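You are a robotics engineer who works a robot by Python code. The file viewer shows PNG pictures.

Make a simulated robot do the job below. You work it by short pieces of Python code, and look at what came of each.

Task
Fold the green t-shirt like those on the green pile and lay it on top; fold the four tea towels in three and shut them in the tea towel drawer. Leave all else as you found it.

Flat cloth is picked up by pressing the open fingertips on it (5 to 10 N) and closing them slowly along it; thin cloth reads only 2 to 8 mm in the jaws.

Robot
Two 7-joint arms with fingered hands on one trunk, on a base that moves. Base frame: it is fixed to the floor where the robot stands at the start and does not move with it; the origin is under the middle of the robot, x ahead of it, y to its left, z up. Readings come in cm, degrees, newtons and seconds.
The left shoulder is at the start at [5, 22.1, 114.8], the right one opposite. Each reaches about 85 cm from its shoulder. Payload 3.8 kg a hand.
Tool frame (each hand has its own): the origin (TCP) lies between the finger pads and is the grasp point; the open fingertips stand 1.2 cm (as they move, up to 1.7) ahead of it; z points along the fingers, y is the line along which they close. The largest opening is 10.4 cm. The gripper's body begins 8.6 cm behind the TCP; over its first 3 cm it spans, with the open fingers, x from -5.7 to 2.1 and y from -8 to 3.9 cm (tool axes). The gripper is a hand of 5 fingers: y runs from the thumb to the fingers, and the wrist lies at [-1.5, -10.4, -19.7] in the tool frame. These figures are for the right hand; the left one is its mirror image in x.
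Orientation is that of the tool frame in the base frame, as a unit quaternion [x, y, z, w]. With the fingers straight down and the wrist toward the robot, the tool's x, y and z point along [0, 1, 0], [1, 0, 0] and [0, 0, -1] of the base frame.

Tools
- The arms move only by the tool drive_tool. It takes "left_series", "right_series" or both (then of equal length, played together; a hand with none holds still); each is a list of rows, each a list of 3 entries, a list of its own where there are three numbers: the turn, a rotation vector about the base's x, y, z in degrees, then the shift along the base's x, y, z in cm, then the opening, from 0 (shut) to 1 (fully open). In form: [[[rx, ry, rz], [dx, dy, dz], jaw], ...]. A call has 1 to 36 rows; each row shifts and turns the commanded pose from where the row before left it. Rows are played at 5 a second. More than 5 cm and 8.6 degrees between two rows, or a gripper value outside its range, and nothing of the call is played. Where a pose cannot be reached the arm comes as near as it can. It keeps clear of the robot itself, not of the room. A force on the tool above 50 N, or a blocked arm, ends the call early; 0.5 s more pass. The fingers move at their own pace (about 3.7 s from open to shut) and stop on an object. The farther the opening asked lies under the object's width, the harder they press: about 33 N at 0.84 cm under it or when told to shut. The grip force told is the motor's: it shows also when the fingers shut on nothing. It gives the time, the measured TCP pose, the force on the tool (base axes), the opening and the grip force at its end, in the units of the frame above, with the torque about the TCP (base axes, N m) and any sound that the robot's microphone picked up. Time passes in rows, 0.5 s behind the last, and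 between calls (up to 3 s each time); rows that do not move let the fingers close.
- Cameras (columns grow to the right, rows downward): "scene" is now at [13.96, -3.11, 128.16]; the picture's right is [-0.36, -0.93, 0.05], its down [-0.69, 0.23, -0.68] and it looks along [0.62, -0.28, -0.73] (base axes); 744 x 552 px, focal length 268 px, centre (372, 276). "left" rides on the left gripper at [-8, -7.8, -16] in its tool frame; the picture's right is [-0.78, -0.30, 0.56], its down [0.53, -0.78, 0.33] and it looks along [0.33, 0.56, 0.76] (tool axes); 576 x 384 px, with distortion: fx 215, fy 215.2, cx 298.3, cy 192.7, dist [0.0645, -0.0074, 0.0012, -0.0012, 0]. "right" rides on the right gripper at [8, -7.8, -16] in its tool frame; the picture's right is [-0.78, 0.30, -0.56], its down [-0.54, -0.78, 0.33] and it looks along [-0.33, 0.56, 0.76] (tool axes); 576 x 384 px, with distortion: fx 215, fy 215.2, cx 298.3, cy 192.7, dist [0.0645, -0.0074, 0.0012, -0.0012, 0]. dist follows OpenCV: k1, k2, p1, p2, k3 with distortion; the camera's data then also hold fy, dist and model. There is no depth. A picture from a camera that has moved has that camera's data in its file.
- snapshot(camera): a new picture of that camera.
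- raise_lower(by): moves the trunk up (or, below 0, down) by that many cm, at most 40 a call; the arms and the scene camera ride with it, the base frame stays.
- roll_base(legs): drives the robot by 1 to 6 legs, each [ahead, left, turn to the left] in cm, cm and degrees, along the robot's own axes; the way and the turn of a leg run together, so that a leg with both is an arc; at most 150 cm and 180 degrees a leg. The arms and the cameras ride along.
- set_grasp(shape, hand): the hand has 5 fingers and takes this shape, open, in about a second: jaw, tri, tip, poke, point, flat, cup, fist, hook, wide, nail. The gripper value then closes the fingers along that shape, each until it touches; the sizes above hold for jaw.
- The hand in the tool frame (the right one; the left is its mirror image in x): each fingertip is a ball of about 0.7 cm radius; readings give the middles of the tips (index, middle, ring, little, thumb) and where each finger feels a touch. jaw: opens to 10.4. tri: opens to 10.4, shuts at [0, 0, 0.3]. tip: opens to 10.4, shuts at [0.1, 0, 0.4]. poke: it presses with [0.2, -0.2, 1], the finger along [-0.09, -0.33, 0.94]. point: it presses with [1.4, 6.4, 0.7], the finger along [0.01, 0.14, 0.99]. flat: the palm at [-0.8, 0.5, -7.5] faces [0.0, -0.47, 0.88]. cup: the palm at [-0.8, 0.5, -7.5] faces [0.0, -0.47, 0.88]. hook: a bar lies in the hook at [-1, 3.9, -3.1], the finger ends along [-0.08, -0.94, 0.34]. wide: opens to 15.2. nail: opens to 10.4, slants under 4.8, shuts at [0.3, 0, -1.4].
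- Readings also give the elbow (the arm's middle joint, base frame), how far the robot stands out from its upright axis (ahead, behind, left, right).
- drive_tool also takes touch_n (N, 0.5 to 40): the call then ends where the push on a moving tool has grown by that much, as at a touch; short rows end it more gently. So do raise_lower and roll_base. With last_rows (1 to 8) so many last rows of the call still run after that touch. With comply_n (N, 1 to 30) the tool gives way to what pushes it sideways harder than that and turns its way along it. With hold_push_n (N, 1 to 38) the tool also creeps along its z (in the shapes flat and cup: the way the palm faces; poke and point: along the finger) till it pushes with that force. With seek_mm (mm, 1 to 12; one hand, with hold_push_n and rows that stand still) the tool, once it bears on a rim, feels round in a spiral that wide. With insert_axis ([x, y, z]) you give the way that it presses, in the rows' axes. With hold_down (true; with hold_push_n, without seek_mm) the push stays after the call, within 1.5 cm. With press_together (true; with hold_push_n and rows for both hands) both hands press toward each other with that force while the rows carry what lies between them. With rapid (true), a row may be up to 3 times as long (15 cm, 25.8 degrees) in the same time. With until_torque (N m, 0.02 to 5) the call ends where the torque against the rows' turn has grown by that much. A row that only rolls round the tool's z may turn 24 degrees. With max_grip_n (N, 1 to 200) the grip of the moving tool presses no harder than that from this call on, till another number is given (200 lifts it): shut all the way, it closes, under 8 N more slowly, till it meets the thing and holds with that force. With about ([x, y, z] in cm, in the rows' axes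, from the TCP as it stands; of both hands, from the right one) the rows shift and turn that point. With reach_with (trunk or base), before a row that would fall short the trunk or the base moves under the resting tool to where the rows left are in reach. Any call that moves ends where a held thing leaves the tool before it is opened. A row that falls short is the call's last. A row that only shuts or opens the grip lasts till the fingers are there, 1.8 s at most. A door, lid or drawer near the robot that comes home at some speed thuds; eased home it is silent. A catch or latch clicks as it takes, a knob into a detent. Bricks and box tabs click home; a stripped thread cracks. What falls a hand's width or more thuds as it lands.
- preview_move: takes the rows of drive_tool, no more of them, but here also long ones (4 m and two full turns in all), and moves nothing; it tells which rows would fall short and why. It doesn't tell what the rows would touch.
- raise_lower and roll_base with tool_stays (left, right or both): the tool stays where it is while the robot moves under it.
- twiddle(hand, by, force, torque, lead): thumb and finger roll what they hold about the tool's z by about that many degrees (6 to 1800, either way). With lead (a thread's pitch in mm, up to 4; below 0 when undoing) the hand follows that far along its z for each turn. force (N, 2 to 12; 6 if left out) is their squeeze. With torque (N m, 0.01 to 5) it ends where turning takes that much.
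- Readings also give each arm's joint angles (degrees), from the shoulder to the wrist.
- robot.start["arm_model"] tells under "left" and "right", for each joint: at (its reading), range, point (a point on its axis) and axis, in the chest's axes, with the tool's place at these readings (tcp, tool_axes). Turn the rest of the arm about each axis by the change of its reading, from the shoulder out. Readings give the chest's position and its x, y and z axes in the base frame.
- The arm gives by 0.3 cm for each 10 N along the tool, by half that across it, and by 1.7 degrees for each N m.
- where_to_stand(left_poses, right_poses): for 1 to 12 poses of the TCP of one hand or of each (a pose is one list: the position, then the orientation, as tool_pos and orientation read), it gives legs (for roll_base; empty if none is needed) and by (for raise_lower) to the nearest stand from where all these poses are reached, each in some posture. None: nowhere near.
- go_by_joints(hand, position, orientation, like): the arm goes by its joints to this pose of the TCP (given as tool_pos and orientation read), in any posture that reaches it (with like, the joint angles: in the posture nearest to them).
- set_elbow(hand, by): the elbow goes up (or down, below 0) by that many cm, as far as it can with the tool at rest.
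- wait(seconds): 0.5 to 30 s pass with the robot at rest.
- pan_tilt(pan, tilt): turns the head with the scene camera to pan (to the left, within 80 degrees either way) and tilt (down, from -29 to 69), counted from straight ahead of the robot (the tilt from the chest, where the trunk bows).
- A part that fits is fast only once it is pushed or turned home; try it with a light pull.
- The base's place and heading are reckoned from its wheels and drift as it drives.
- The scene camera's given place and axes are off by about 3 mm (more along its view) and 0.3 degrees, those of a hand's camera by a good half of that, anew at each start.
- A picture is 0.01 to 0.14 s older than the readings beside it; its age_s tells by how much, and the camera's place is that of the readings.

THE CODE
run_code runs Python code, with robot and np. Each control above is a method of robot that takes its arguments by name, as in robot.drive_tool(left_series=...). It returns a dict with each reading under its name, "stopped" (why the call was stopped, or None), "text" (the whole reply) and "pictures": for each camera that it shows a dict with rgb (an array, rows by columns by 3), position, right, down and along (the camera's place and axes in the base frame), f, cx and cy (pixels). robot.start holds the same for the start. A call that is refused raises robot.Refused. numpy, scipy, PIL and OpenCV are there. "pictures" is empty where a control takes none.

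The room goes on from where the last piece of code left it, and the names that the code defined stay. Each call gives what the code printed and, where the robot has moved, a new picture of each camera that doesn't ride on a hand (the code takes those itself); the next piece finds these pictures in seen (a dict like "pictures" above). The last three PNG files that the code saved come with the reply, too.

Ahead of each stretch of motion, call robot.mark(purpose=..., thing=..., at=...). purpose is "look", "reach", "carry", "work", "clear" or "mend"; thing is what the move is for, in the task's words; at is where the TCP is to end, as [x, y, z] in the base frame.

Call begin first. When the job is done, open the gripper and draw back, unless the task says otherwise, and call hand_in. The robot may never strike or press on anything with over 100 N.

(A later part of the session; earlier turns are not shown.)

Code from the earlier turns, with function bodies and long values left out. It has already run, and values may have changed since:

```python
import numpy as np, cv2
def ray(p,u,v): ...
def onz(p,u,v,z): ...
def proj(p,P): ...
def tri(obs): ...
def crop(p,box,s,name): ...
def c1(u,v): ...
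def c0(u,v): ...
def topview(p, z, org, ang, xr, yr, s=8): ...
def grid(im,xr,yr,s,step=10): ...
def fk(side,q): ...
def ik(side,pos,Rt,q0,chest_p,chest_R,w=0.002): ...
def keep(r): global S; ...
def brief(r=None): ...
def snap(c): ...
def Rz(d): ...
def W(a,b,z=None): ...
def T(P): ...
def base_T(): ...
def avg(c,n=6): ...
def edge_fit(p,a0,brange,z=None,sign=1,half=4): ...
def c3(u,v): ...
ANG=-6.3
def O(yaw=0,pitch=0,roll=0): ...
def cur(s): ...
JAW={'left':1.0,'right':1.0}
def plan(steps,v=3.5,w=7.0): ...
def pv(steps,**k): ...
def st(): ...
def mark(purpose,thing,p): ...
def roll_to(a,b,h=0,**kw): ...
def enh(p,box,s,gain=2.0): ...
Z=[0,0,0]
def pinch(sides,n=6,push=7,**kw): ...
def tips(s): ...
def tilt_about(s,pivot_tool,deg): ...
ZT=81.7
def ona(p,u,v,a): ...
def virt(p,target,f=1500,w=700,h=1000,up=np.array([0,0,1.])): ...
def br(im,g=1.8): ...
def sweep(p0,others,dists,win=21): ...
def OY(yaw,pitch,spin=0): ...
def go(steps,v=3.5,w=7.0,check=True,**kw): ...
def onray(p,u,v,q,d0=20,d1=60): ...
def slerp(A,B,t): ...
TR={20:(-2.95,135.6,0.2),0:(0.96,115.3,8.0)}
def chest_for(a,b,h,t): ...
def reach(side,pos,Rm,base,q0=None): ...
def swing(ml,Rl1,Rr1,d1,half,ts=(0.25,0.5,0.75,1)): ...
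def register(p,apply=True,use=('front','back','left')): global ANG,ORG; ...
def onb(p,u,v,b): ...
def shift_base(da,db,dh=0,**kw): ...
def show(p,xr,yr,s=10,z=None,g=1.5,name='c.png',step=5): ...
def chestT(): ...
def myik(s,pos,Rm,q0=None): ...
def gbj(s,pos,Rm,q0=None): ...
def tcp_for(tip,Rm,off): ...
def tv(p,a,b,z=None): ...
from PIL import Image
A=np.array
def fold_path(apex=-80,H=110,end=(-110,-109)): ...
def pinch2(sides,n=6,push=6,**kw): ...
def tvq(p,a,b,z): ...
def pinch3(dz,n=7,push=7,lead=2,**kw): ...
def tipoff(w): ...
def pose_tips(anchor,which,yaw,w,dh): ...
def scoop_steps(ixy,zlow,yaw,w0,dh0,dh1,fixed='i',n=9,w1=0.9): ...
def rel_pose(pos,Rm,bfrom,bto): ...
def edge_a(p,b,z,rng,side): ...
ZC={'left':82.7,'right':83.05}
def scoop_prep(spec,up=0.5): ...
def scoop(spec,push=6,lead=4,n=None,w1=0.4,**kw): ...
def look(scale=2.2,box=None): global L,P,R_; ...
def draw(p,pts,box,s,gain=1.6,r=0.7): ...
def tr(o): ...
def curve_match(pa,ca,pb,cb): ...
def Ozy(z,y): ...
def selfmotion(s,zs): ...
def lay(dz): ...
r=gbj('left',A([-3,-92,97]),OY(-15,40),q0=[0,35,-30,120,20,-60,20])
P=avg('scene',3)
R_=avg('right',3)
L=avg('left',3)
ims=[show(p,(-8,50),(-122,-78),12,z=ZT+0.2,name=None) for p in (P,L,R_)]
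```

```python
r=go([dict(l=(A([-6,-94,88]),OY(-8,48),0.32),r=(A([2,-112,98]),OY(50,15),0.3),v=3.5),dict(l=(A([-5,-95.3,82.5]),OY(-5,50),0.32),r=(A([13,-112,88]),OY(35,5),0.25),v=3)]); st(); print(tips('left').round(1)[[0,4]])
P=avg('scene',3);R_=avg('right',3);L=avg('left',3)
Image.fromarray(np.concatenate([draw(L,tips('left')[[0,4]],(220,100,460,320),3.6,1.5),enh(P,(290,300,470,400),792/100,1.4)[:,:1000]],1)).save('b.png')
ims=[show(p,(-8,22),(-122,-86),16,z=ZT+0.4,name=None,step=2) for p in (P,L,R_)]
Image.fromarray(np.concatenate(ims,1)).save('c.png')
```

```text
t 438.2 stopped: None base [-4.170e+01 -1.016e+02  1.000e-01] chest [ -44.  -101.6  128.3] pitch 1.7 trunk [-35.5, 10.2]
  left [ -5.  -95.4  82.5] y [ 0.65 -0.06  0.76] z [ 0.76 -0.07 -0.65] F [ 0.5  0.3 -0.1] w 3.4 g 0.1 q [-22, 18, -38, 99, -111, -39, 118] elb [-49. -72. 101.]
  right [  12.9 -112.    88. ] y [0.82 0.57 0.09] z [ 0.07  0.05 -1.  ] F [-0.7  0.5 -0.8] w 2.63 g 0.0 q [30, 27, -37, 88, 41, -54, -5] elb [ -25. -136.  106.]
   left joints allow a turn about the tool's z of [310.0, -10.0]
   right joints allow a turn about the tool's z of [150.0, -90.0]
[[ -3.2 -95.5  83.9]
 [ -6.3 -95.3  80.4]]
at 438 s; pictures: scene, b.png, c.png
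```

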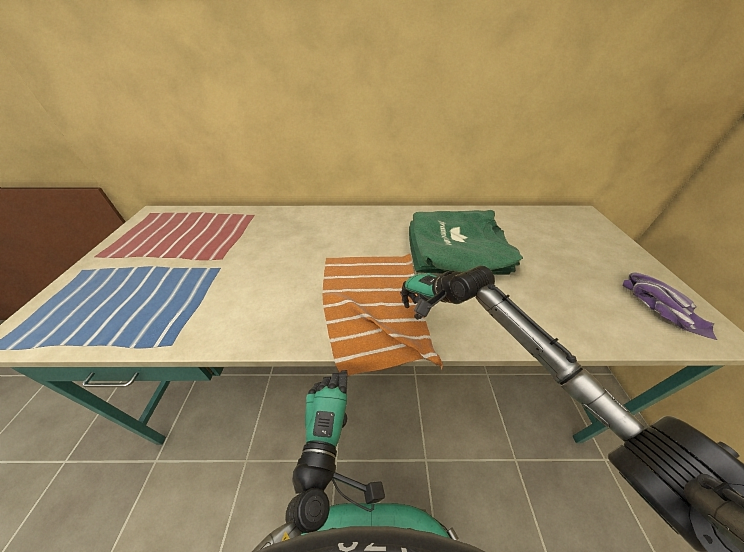

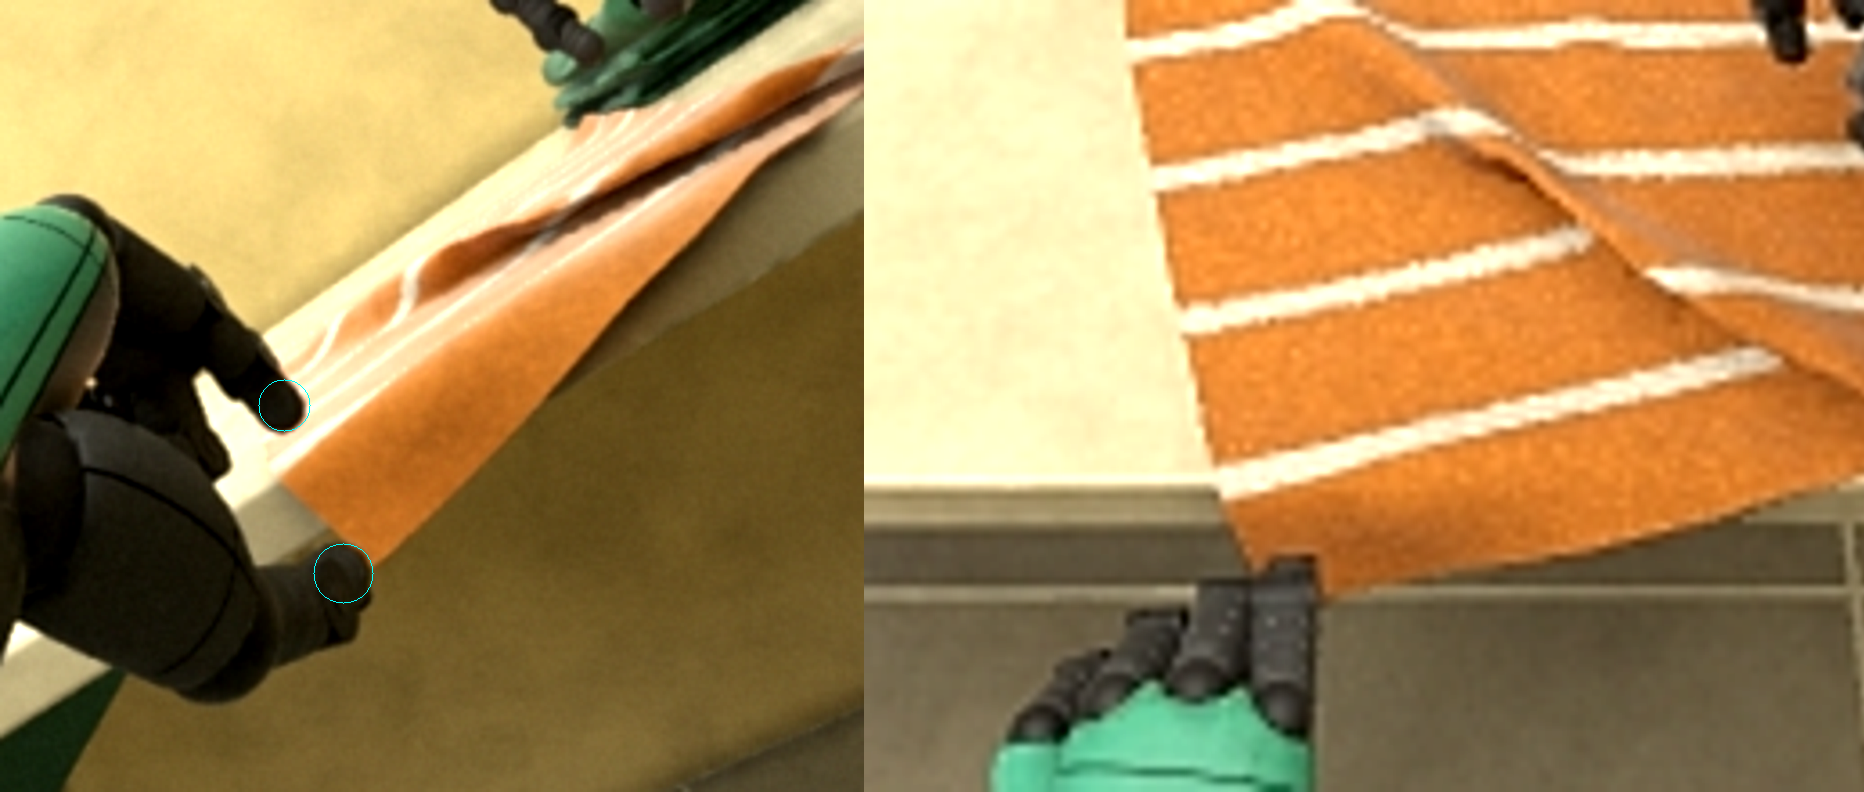

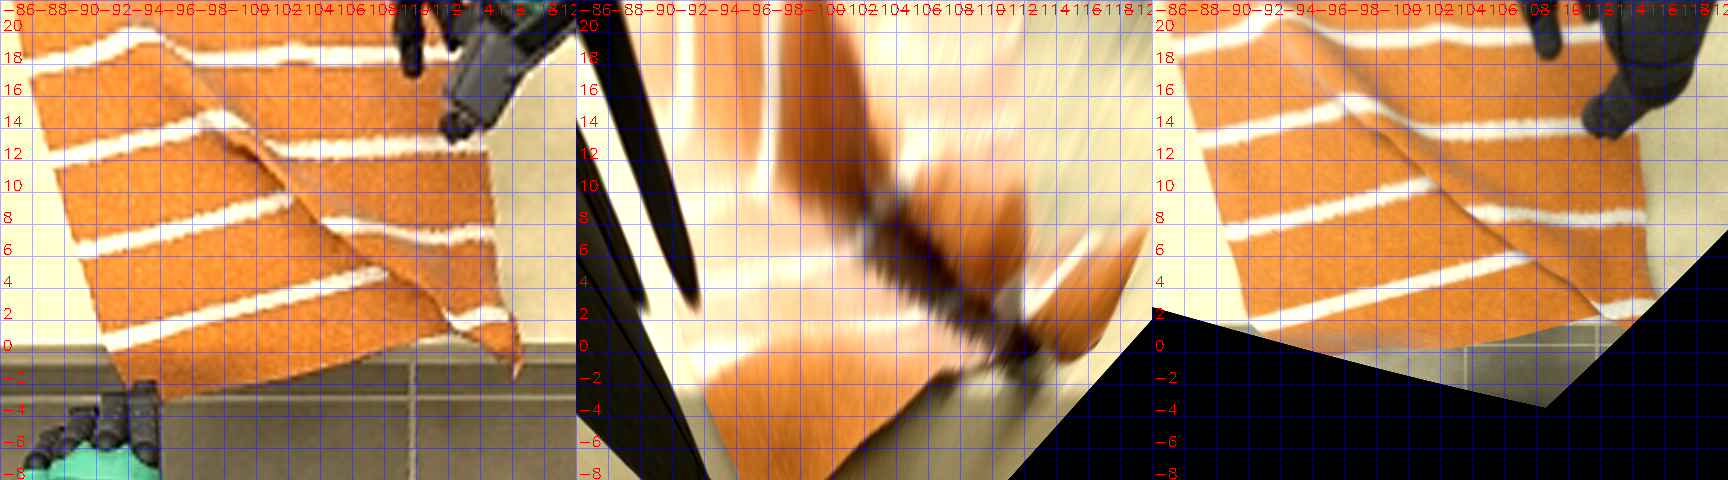

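```python
mark('work','tea towels',(6,-95,83))
r=go([dict(l=(A([-5,-94,92]),OY(-14,42),0.3),v=3),dict(l=(A([2,-94.5,92]),OY(-30,18),0.25),r=(A([17,-110,86]),OY(35,2),0.25),v=3),dict(l=(A([6,-95,84.2]),OY(-35,2),0.25),r=(A([18,-110,84.4]),OY(35,2),0.25),v=2.5)]); st()
```

```text
t 442.1 stopped: None base [-4.170e+01 -1.016e+02  1.000e-01] chest [ -43.9 -101.6  128.4] pitch 1.7 trunk [-35.5, 10.2]
  left [  6.  -95.   84.2] y [ 0.82 -0.57  0.04] z [ 0.03 -0.02 -1.  ] F [-0.2  0.4  0. ] w 2.51 g 0.1 q [31, 35, -55, 97, 33, -50, 16] elb [-26. -65. 107.]
  right [  18.  -109.9   84.4] y [0.82 0.57 0.04] z [ 0.03  0.02 -1.  ] F [-0.6  0.7 -0.5] w 2.63 g 0.0 q [40, 16, -40, 64, 42, -50, -12] elb [ -20. -130.  107.]
   left joints allow a turn about the tool's z of [130.0, -180.0]
   right joints allow a turn about the tool's z of [100.0, -40.0]
at 442 s; pictures: scene
```

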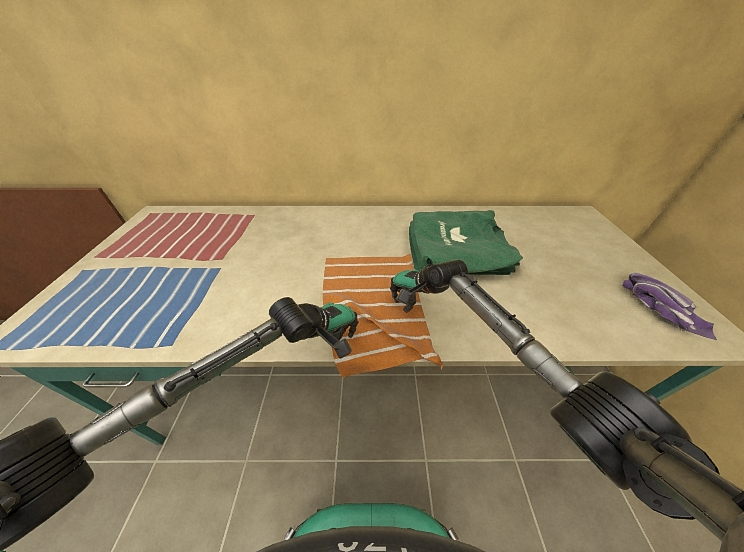

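```python
def slide(moves,push=3,lead=4,v=1.6,jaw=None):
    "moves: list of dict side->(da,db,dyaw)"
    o={s+'_series':[[Z,Z,float(JAW[s])]]*lead for s in moves[0]}
    for m in moves:
        n=int(np.ceil(max(max(np.hypot(x[0],x[1])/v,abs(x[2])/5) for x in m.values())))
        for s,x in m.items():
            o[s+'_series']=o[s+'_series']+[[[0,0,x[2]/n],(Rz(ANG)@A([x[0],x[1],0])/n).tolist(),float(JAW[s])]]*n
    return keep(robot.drive_tool(hold_push_n=push,**o))
r=go([dict(l=(A([6,-95,83.4]),None,None),r=(A([18,-110,83.7]),None,None),n=1)])
r=slide([dict(left=(-1.4,4.0,-13),right=(0,0,0)),dict(left=(0.5,7,0),right=(0.5,7,0))],v=1.2); st()
P=avg('scene',3);R_=avg('right',3);L=avg('left',3)
ims=[show(p,(-8,50),(-122,-72),11,z=ZT+0.2,name=None) for p in (P,L,R_)]
Image.fromarray(np.concatenate(ims,1)).save('c.png')
```

```text
t 446.1 stopped: None base [-4.170e+01 -1.016e+02  1.000e-01] chest [ -43.9 -101.6  128.4] pitch 1.6 trunk [-35.5, 10.2]
  left [  5.2 -84.1  83.1] y [ 0.67 -0.74  0.04] z [ 0.03 -0.03 -1.  ] F [-0.  -1.   3.6] w 2.56 g 0.1 q [32, 51, -56, 94, 67, -39, -19] elb [-28. -58. 112.]
  right [  18.4 -103.    83.4] y [0.82 0.57 0.03] z [ 0.03  0.02 -1.  ] F [-1.1  0.4  0.6] w 2.74 g 0.1 q [43, 6, -42, 55, 36, -47, -8] elb [ -19. -125.  108.]
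   left joints allow a turn about the tool's z of [150.0, -230.0]
   right joints allow a turn about the tool's z of [80.0, -30.0]
at 446 s; pictures: scene, c.png
```

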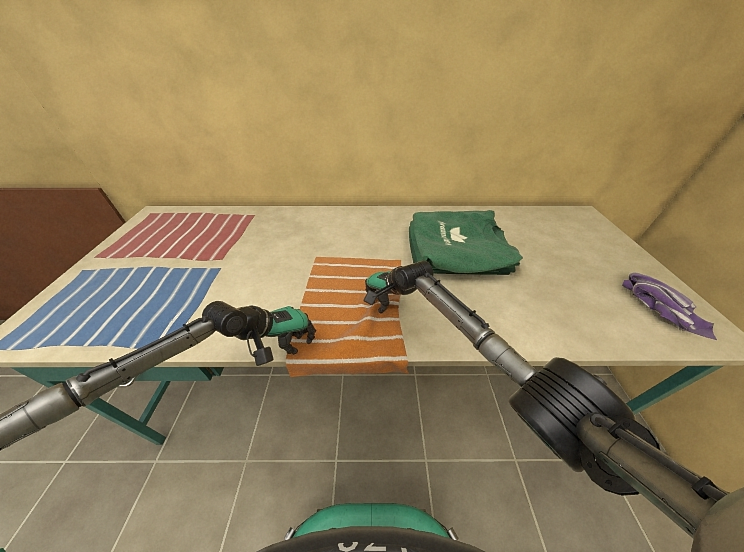

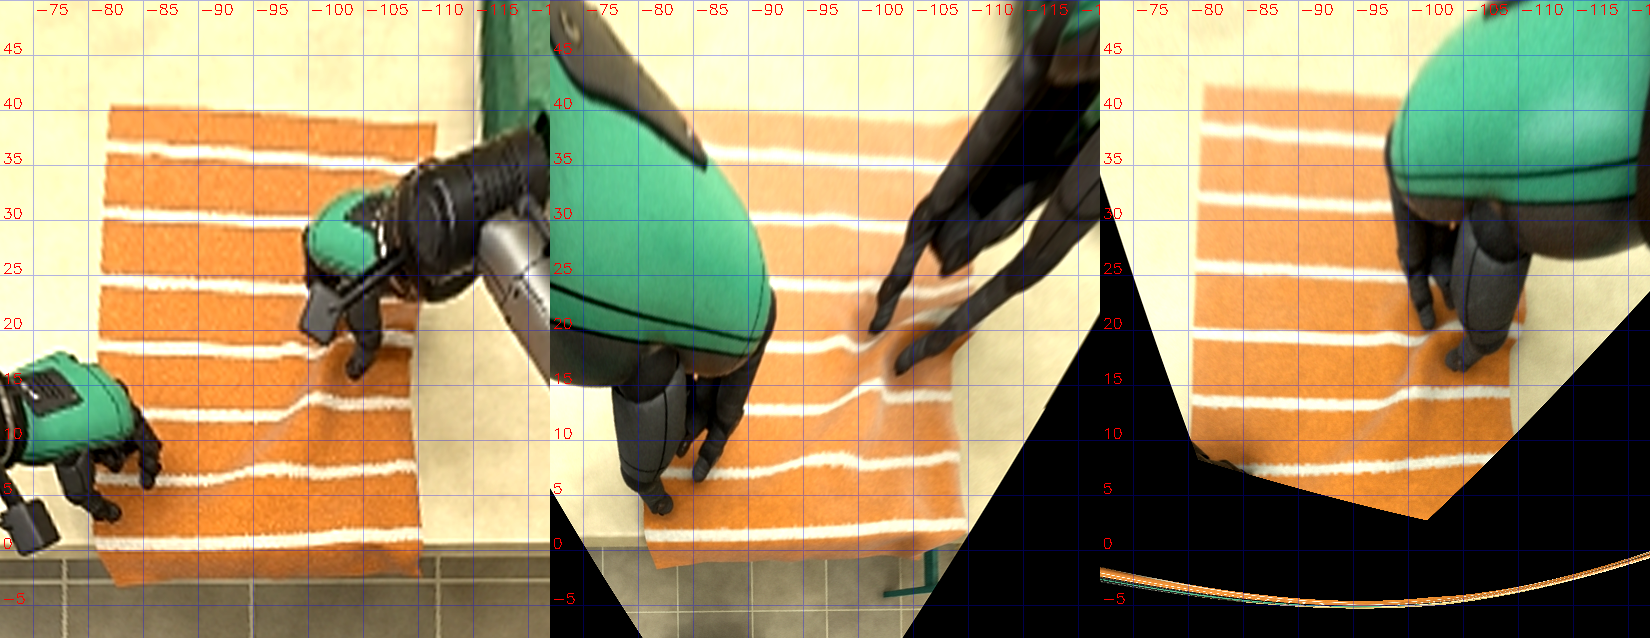

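```python
look()
st()
Image.fromarray(enh(P,(0,0,744,552),1.8,1.5)).save('a.png')
show(P,(-10,80),(-150,-40),10);
```

```text
t 446.1 stopped: None base [-4.170e+01 -1.016e+02  1.000e-01] chest [ -43.9 -101.6  128.4] pitch 1.6 trunk [-35.5, 10.2]
  left [  5.2 -84.1  83.1] y [ 0.67 -0.74  0.04] z [ 0.03 -0.03 -1.  ] F [-0.  -1.   3.6] w 2.56 g 0.1 q [32, 51, -56, 94, 67, -39, -19] elb [-28. -58. 112.]
  right [  18.4 -103.    83.4] y [0.82 0.57 0.03] z [ 0.03  0.02 -1.  ] F [-1.1  0.4  0.6] w 2.74 g 0.1 q [43, 6, -42, 55, 36, -47, -8] elb [ -19. -125.  108.]
   left joints allow a turn about the tool's z of [150.0, -230.0]
   right joints allow a turn about the tool's z of [80.0, -30.0]
at 446 s; pictures: b.png, a.png, c.png
```

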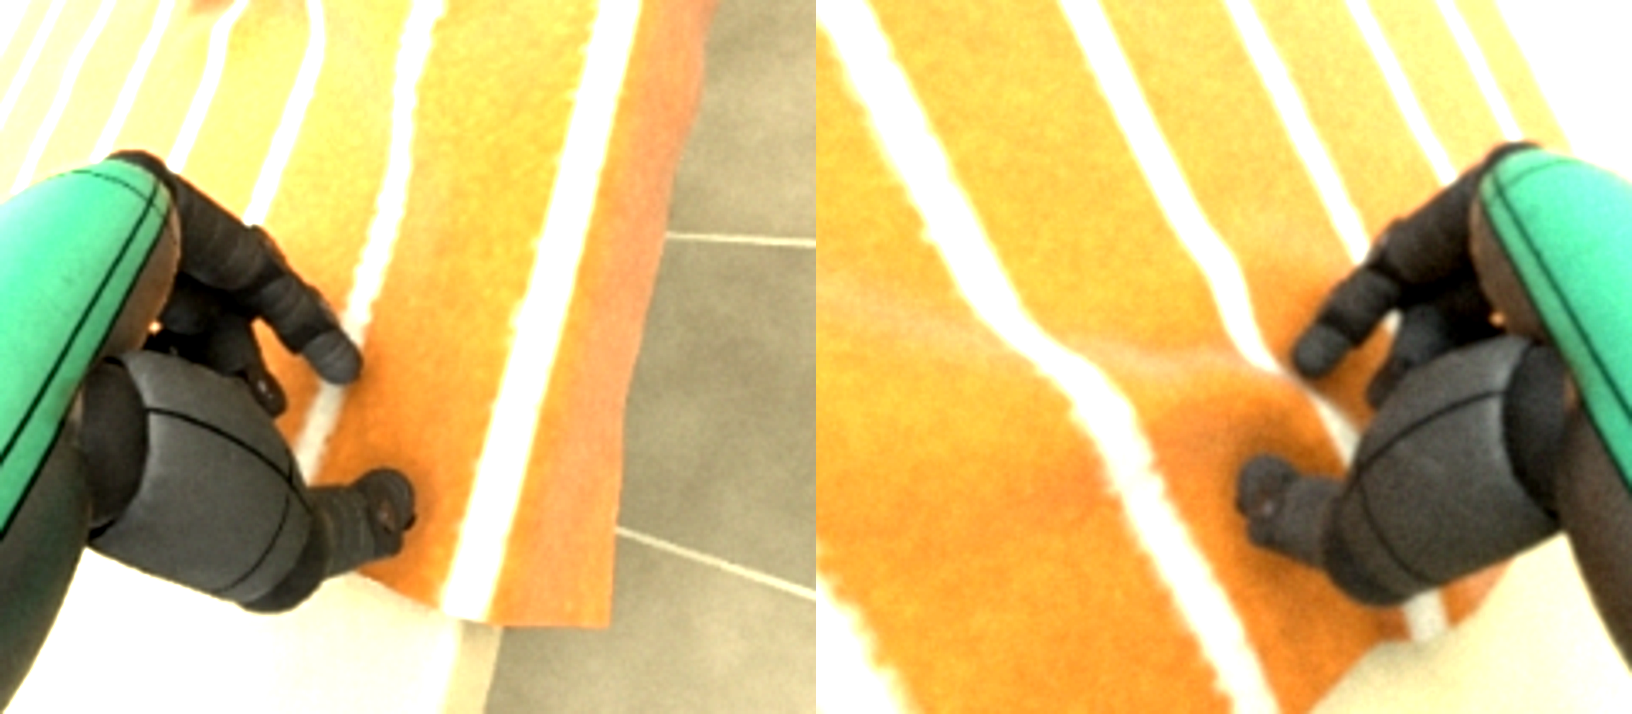

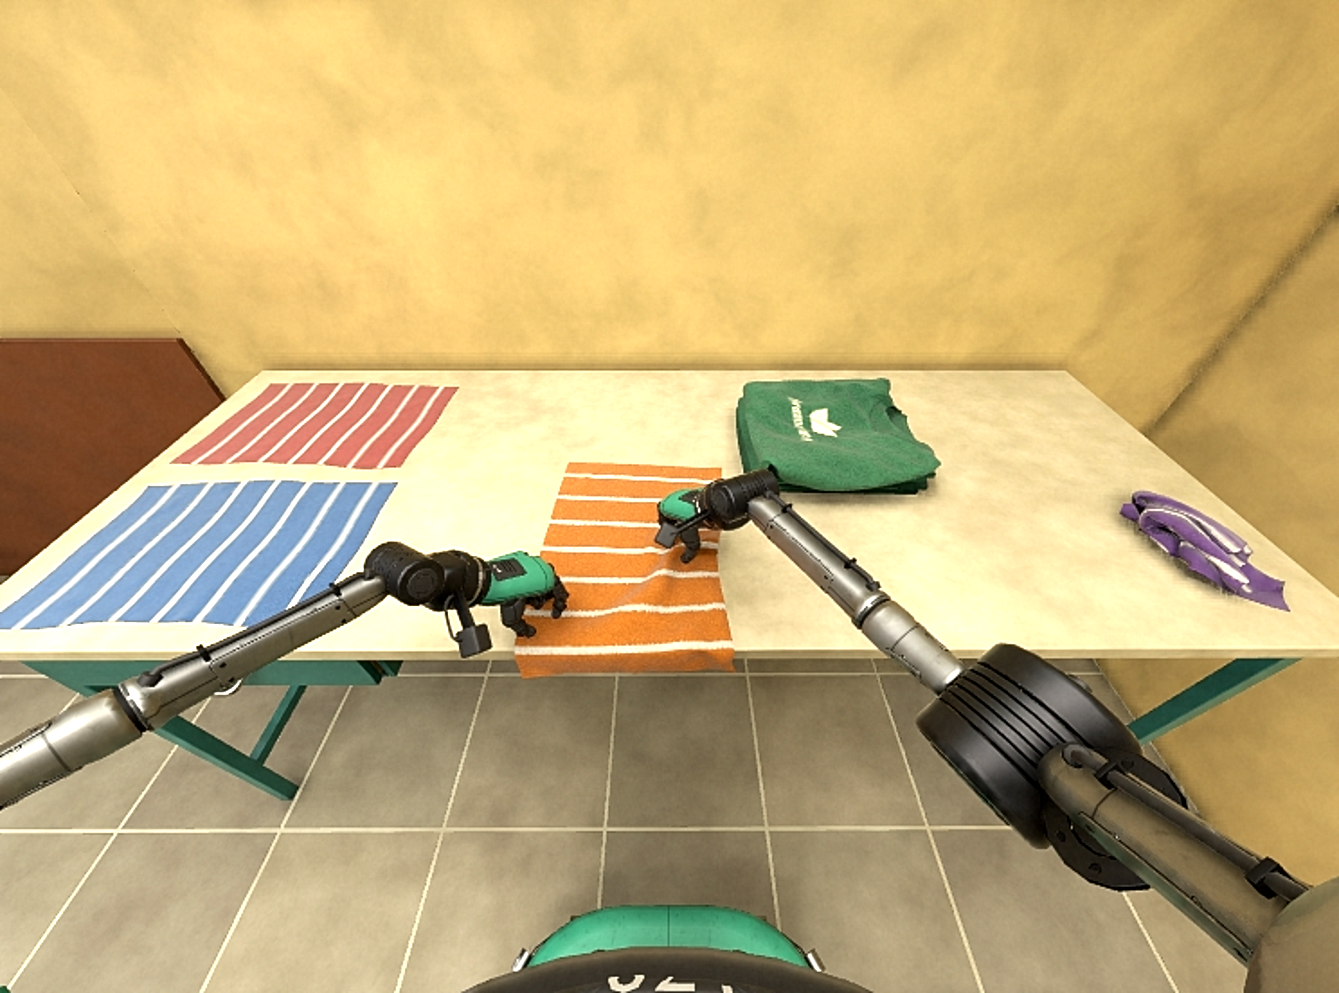

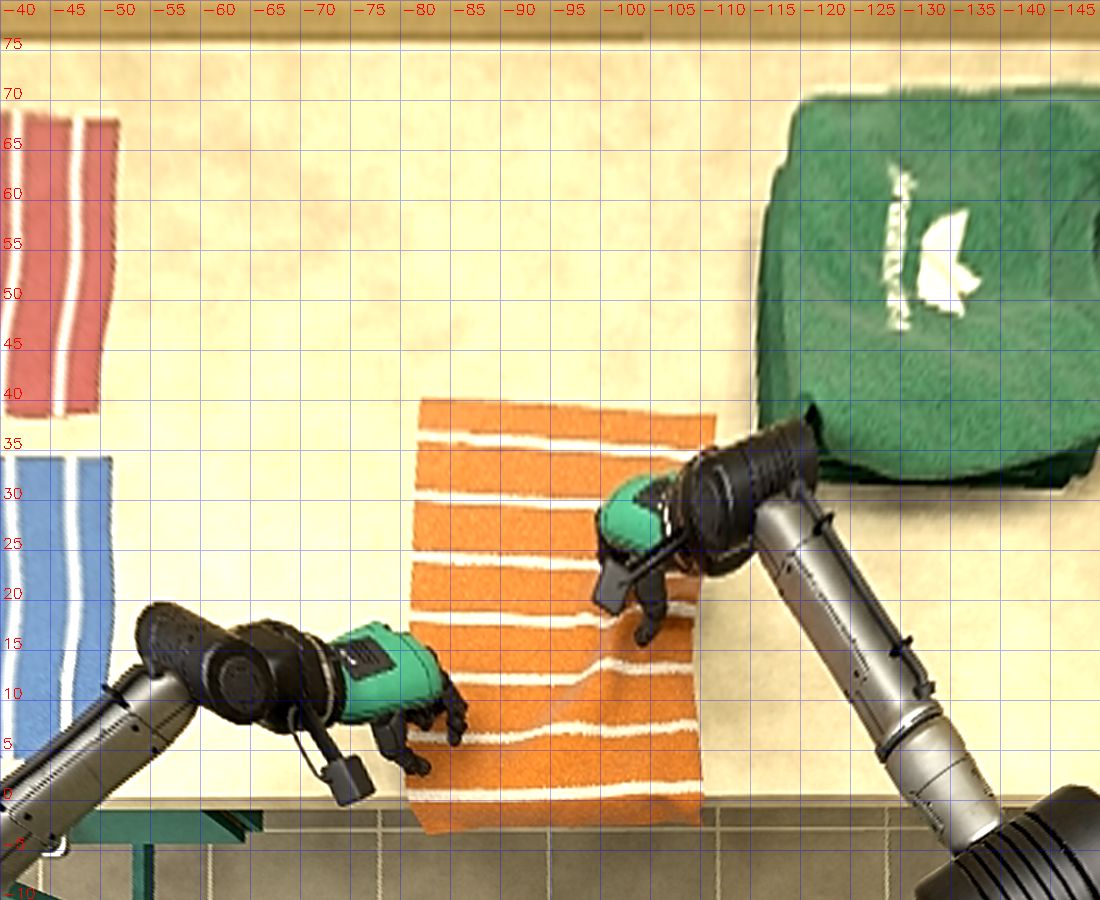

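```python
print(TR, ZC)
for base in [(-28,-94,0,13),(-28,-94,0,5),(-25,-94,0,8),(-28,-94,0,0)]:
    print(base)
    for a,z,pit,db in [(38,83.2,0,0),(46,85,15,4),(32,96,15,4),(18,84,28,4),(5,83.2,0,4),(33,84,-20,4)]:
        print('  ',a,z,pit,reach('left',(a,-85+db,z),OY(0,pit),base),reach('right',(a,-108.5+db,z),OY(0,pit),base))
```

```text
{20: (-2.95, 135.6, 0.2), 0: (0.96, 115.3, 8.0), 11: (-1.9, 126.5, 2.3), -1: (1.3, 114.3, 8.7)} {'left': 82.7, 'right': 83.05}
(-28, -94, 0, 13)
   38 83.2 0 ([52, 3, -43, 38, 15, -47, 32], np.float64(0.0), [-2.0, -73.0, 111.0], [28.0, -84.0, 103.0]) ([49, 10, -41, 44, 19, -47, 27], np.float64(0.0), [-3.0, -119.0, 110.0], [28.0, -110.0, 103.0])
   46 85 15 ([62, -3, -44, 11, 10, -19, 34], np.float64(1.2), [0.0, -75.0, 116.0], [30.0, -79.0, 102.0]) ([62, -5, -44, 11, 5, -20, 40], np.float64(1.5), [-0.0, -111.0, 116.0], [29.0, -106.0, 102.0])
   32 96 15 ([34, 25, -39, 95, 6, -63, 42], np.float64(0.0), [-10.0, -61.0, 107.0], [17.0, -80.0, 112.0]) ([35, 22, -41, 93, 4, -65, 44], np.float64(0.0), [-9.0, -125.0, 106.0], [17.0, -106.0, 112.0])
   18 84 28 ([-8, 21, -28, 107, -38, -38, 59], np.float64(0.0), [-28.0, -63.0, 101.0], [-0.0, -80.0, 97.0]) ([-2, 25, -38, 106, -40, -45, 68], np.float64(0.0), [-26.0, -127.0, 101.0], [-0.0, -106.0, 97.0])
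   5 83.2 0 ([-4, 41, -42, 126, -6, -69, 58], np.float64(0.0), [-26.0, -54.0, 105.0], [-5.0, -80.0, 103.0]) ([-1, 37, -46, 124, -8, -72, 59], np.float64(0.0), [-25.0, -132.0, 104.0], [-5.0, -106.0, 103.0])
   33 84 -20 ([56, 5, -40, 36, 29, -66, 19], np.float64(0.0), [-1.0, -71.0, 113.0], [30.0, -80.0, 106.0]) ([57, 2, -41, 32, 27, -65, 21], np.float64(0.0), [-1.0, -115.0, 114.0], [30.0, -106.0, 106.0])
(-28, -94, 0, 5)
   38 83.2 0 ([53, 11, -43, 63, 17, -64, 34], np.float64(0.0), [-2.0, -68.0, 102.0], [28.0, -84.0, 103.0]) ([51, 18, -41, 67, 21, -63, 30], np.float64(0.0), [-3.0, -123.0, 102.0], [28.0, -110.0, 103.0])
   46 85 15 ([57, 10, -40, 50, 10, -43, 33], np.float64(0.0), [-0.0, -69.0, 104.0], [31.0, -80.0, 101.0]) ([58, 7, -41, 48, 8, -44, 36], np.float64(0.0), [0.0, -118.0, 104.0], [31.0, -106.0, 101.0])
   32 96 15 ([43, 28, -37, 105, 13, -76, 41], np.float64(0.0), [-6.0, -60.0, 100.0], [17.0, -80.0, 112.0]) ([44, 25, -39, 104, 10, -77, 42], np.float64(0.0), [-6.0, -127.0, 100.0], [17.0, -106.0, 112.0])
   18 84 28 ([-3, 31, -32, 124, -28, -53, 56], np.float64(0.0), [-26.0, -58.0, 94.0], [-0.0, -80.0, 97.0]) ([2, 30, -38, 123, -31, -57, 59], np.float64(0.0), [-24.0, -129.0, 94.0], [-0.0, -106.0, 97.0])
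   5 83.2 0 ([3, 46, -41, 141, 0, -83, 58], np.float64(0.0), [-23.0, -52.0, 98.0], [-5.0, -80.0, 103.0]) ([6, 41, -45, 139, -3, -86, 58], np.float64(0.0), [-22.0, -134.0, 97.0], [-5.0, -106.0, 103.0])
   33 84 -20 ([57, 14, -41, 60, 32, -82, 26], np.float64(0.0), [-0.0, -67.0, 104.0], [30.0, -80.0, 106.0]) ([58, 11, -42, 59, 30, -82, 28], np.float64(0.0), [0.0, -120.0, 104.0], [30.0, -106.0, 106.0])
(-25, -94, 0, 8)
   38 83.2 0 ([46, 13, -44, 67, 15, -63, 37], np.float64(0.0), [-1.0, -67.0, 103.0], [28.0, -84.0, 103.0]) ([44, 20, -41, 71, 19, -61, 33], np.float64(0.0), [-2.0, -124.0, 103.0], [28.0, -110.0, 103.0])
   46 85 15 ([49, 11, -40, 55, 7, -43, 36], np.float64(0.0), [0.0, -68.0, 104.0], [31.0, -80.0, 101.0]) ([50, 8, -41, 53, 4, -43, 39], np.float64(0.0), [1.0, -118.0, 105.0], [31.0, -106.0, 101.0])
   32 96 15 ([35, 30, -38, 108, 9, -74, 43], np.float64(0.0), [-7.0, -59.0, 102.0], [17.0, -80.0, 112.0]) ([36, 27, -40, 107, 7, -75, 44], np.float64(0.0), [-6.0, -127.0, 102.0], [17.0, -106.0, 112.0])
   18 84 28 ([-10, 31, -32, 122, -35, -49, 61], np.float64(0.0), [-26.0, -58.0, 97.0], [-0.0, -80.0, 97.0]) ([-4, 31, -40, 121, -37, -54, 65], np.float64(0.0), [-23.0, -130.0, 97.0], [-0.0, -106.0, 97.0])
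   5 83.2 0 ([-5, 47, -43, 139, -6, -78, 61], np.float64(0.0), [-23.0, -52.0, 102.0], [-5.0, -80.0, 103.0]) ([-2, 42, -47, 138, -9, -81, 60], np.float64(0.0), [-22.0, -134.0, 100.0], [-5.0, -106.0, 103.0])
   33 84 -20 ([50, 16, -42, 66, 31, -81, 29], np.float64(0.0), [0.0, -66.0, 105.0], [30.0, -80.0, 106.0]) ([51, 13, -43, 64, 30, -81, 30], np.float64(0.0), [1.0, -121.0, 105.0], [30.0, -106.0, 106.0])
(-28, -94, 0, 0)
   38 83.2 0 ([56, 14, -42, 73, 19, -73, 35], np.float64(0.0), [-0.0, -67.0, 97.0], [28.0, -84.0, 103.0]) ([54, 21, -39, 77, 23, -72, 31], np.float64(0.0), [-1.0, -125.0, 97.0], [28.0, -110.0, 103.0])
   46 85 15 ([59, 14, -39, 63, 12, -53, 33], np.float64(0.0), [1.0, -67.0, 98.0], [31.0, -80.0, 101.0]) ([60, 11, -40, 61, 10, -54, 35], np.float64(0.0), [1.0, -120.0, 98.0], [31.0, -106.0, 101.0])
   32 96 15 ([50, 29, -36, 110, 17, -83, 41], np.float64(0.0), [-4.0, -59.0, 97.0], [17.0, -80.0, 112.0]) ([51, 26, -38, 108, 14, -85, 42], np.float64(0.0), [-3.0, -127.0, 96.0], [17.0, -106.0, 112.0])
   18 84 28 ([2, 35, -32, 134, -23, -62, 53], np.float64(0.0), [-23.0, -57.0, 90.0], [-0.0, -80.0, 97.0]) ([6, 33, -38, 132, -26, -66, 55], np.float64(0.0), [-21.0, -130.0, 89.0], [-0.0, -106.0, 97.0])
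   5 83.2 0 ([5, 31, -33, 142, -1, -95, 44], np.float64(3.2), [-22.0, -58.0, 89.0], [-2.0, -81.0, 102.0]) ([15, 37, -45, 142, 1, -98, 56], np.float64(2.2), [-18.0, -132.0, 91.0], [-3.0, -105.0, 102.0])
   33 84 -20 ([61, 17, -40, 70, 34, -91, 29], np.float64(0.0), [1.0, -65.0, 99.0], [30.0, -80.0, 106.0]) ([62, 14, -41, 68, 33, -91, 30], np.float64(0.0), [1.0, -121.0, 100.0], [30.0, -106.0, 106.0])
at 446 s; pictures: none, as the robot has not moved
```

```python
b0=base_T(); bt=(-28,-96,0)
pl,Rl=rel_pose((38.5,-85,93),OY(0,2),bt,b0); pr,Rr=rel_pose((37,-108,93),OY(0,2),bt,b0)
mark('reach','orange tea towel',(38.5,-85,88))
l0,Rl0=cur('left'); r0,Rr0=cur('right')
go([dict(l=(l0+[0.5,0,3],Rl0,0.25),r=(r0+[0,0,3],Rr0,0.25),n=2),dict(l=(pl,Rl,0.38),r=(pr,Rr,0.38))])
roll_to(*bt)
keep(robot.raise_lower(by=-5))
st()
look(1.5); register(P,use=('front','back','left','right')); st()
Image.fromarray(enh(P,(0,0,744,552),1.8,1.5)).save('a.png')
show(P,(-10,80),(-150,-40),10);
```

```text
t 452.3 stopped: None base [-28.5 -96.    0.2] chest [-29.5 -96.  123.3] pitch 3.6 trunk [-30.5, 15.2]
  left [ 38.3 -84.6  87.9] y [ 1.   -0.01  0.03] z [ 0.03  0.   -1.  ] F [-0.1  0.2 -0.5] w 3.82 g 0.1 q [48, 8, -31, 63, 11, -65, 26] elb [ -3. -71. 104.]
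  right [  36.8 -107.8   88.1] y [1.   0.   0.04] z [ 0.04 -0.   -1.  ] F [-0.4  0.7 -0.6] w 3.71 g 0.1 q [42, 5, -23, 70, 5, -68, 21] elb [  -5. -120.  102.]
reg [0.17 0.18] deg 0.12 {'r': (12, 0.28), 'l': (15, -0.11), 'b': (59, 0.06), 'f': (25, -0.38)}
t 452.3 stopped: None base [-28.9 -96.1   0.1] chest [-29.9 -96.1 123.3] pitch 3.6 trunk [-30.5, 15.2]
  left [ 38.  -84.9  87.9] y [ 1.   -0.01  0.03] z [ 0.03  0.   -1.  ] F [-0.1  0.2 -0.5] w 3.82 g 0.1 q [48, 8, -31, 63, 11, -65, 26] elb [ -4. -71. 104.]
  right [  36.4 -108.1   88.1] y [ 1.   -0.    0.04] z [ 0.04 -0.   -1.  ] F [-0.4  0.7 -0.6] w 3.71 g 0.1 q [42, 5, -23, 70, 5, -68, 21] elb [  -6. -120.  102.]
at 452 s; pictures: scene, b.png, a.png, c.png
```

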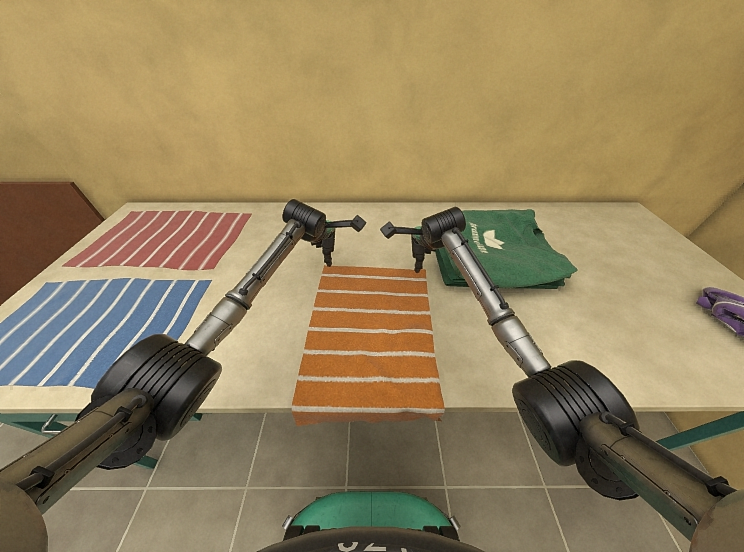

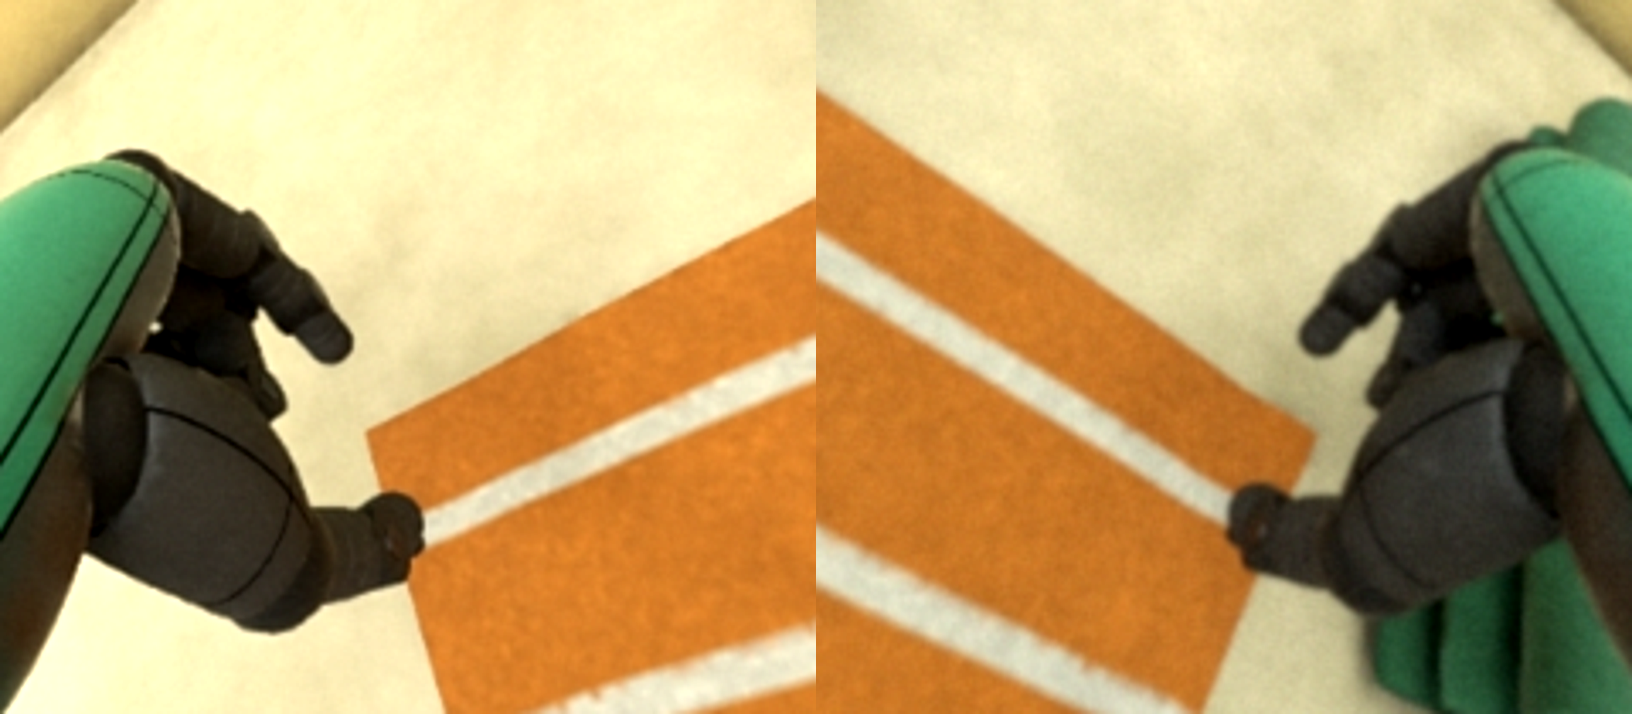

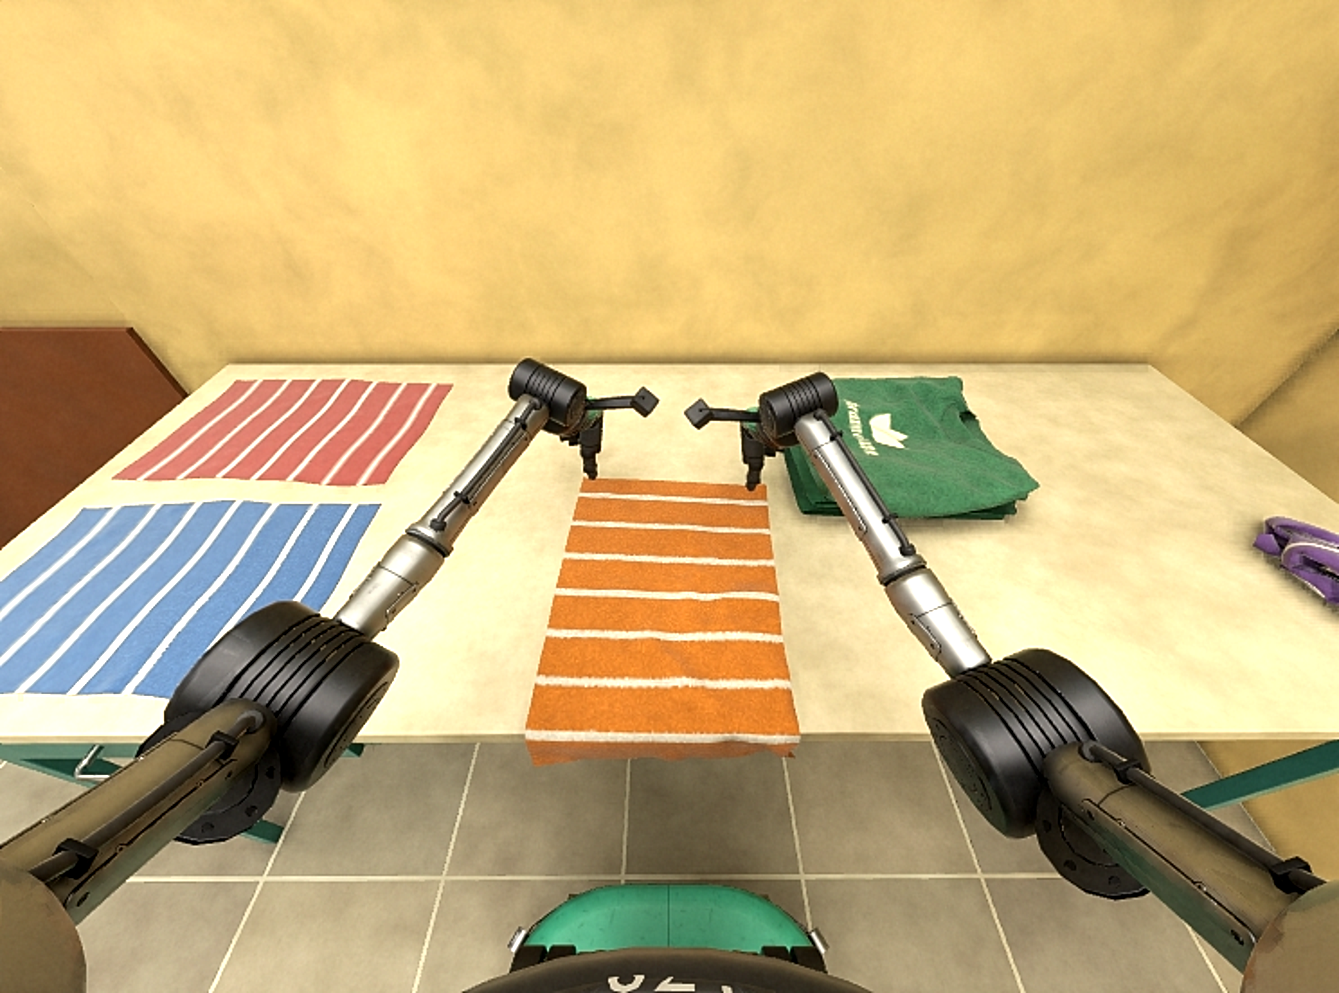

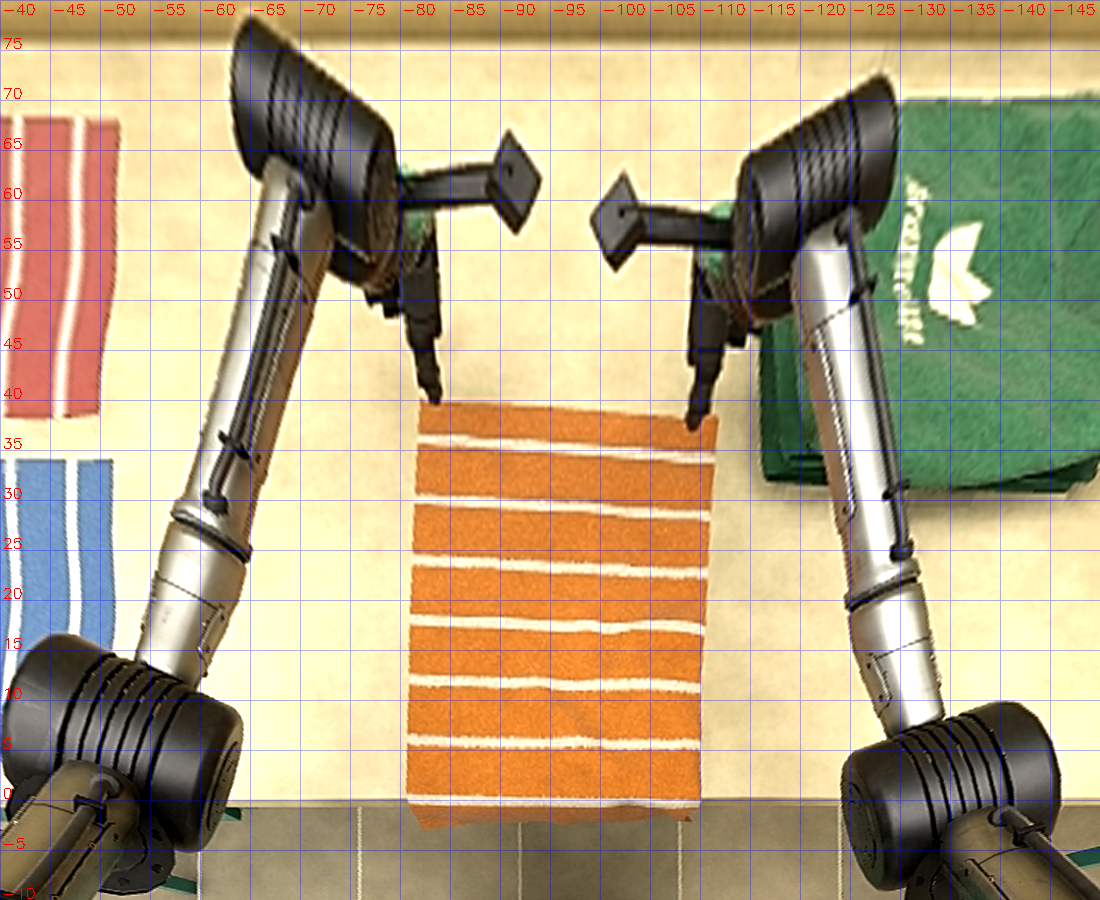

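```python
def bpix(side,x,y): return (x/3.4+200,y/3.4+110) if side=='l' else ((x-816)/3.4+150,y/3.4+110)
def bon(side,x,y,z=82.1): return T(onz(L if side=='l' else R_,*bpix(side,x,y),z)).round(1)
print(bon('l',367,432),bon('l',812,202),bon('l',444,712))
print(bon('r',1317,433),bon('r',818,90),bon('r',1203,712))
print(tips('left').round(1),tips('right').round(1))
```

```text
[ 40.2 -82.3  82.1] [ 39.4 -97.2  82.1] [ 31.8 -81.8  82.1]
[  39.3 -111.8   82.1] [ 40.6 -93.3  82.1] [  30.1 -110.9   82.1]
[[ 40.7 -84.8  87.6]
 [ 37.4 -84.   92.5]
 [ 37.1 -82.4  93.5]
 [ 37.  -81.3  94.1]
 [ 35.3 -84.9  87.5]] [[  39.2 -108.1   87.7]
 [  35.8 -108.9   92.8]
 [  35.6 -110.5   93.6]
 [  35.4 -111.7   94.2]
 [  33.7 -108.    87.7]]
at 452 s; pictures: none, as the robot has not moved
```

```python
spec={'left':dict(xy=(37.5,-84.9),yaw=-2,w=3.3,dh0=0.45,dh1=0.3,fixed='t'),'right':dict(xy=(36.8,-109.0),yaw=-2,w=3.3,dh0=0.45,dh1=0.3,fixed='t')}
mark('reach','orange tea towel',(38.5,-85,83.2))
pr=scoop_prep(spec,0.5)
go([dict(**pr,v=2.0,n=3)])
scoop(spec,push=6)
st(); print(tips('left')[[0,4]].round(1),tips('right')[[0,4]].round(1))
look(1.5)
```

```text
scoop stop: stopped in row 14 (right hand): the held thing left the tool; the commanded pose is now the measured one
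t 456.9 stopped: stopped in row 14 (right hand): the held thing left the tool; the commanded pose is now the measured one base [-28.9 -96.1   0.1] chest [-29.9 -96.1 123.3] pitch 3.5 trunk [-30.4, 15.2]
  left [ 38.5 -85.1  82.7] y [ 1.   -0.03 -0.06] z [-0.06 -0.   -1.  ] F [ 0.3 -0.1  1. ] w 0.0 g 33.2 q [53, 4, -31, 46, 14, -58, 20] elb [ -2. -74. 106.]
  right [  38.  -108.9   83.4] y [ 1.   -0.03 -0.05] z [-0.05  0.01 -1.  ] F [-1.7  0.9  5.7] w 0.0 g 0.0 q [49, 4, -25, 52, 9, -61, 22] elb [  -3. -119.  105.]
   left_mean force [-0.11, -0.54, 9.16]
   right_mean force [1.76, 0.9, 6.81]
   right_touch [[0.34, 0.49, 0.87], None, None, None, None]
   left joints allow a turn about the tool's z of [40.0, -40.0]
   right joints allow a turn about the tool's z of [40.0, -50.0]
   stopped in row 14 (right hand) the held thing left the tool; the commanded pose is now the measured one
[[ 38.8 -85.3  82.3]
 [ 38.5 -84.6  82.5]] [[  38.5 -108.9   83. ]
 [  37.4 -109.    83.1]]
at 457 s; pictures: scene, b.png
```

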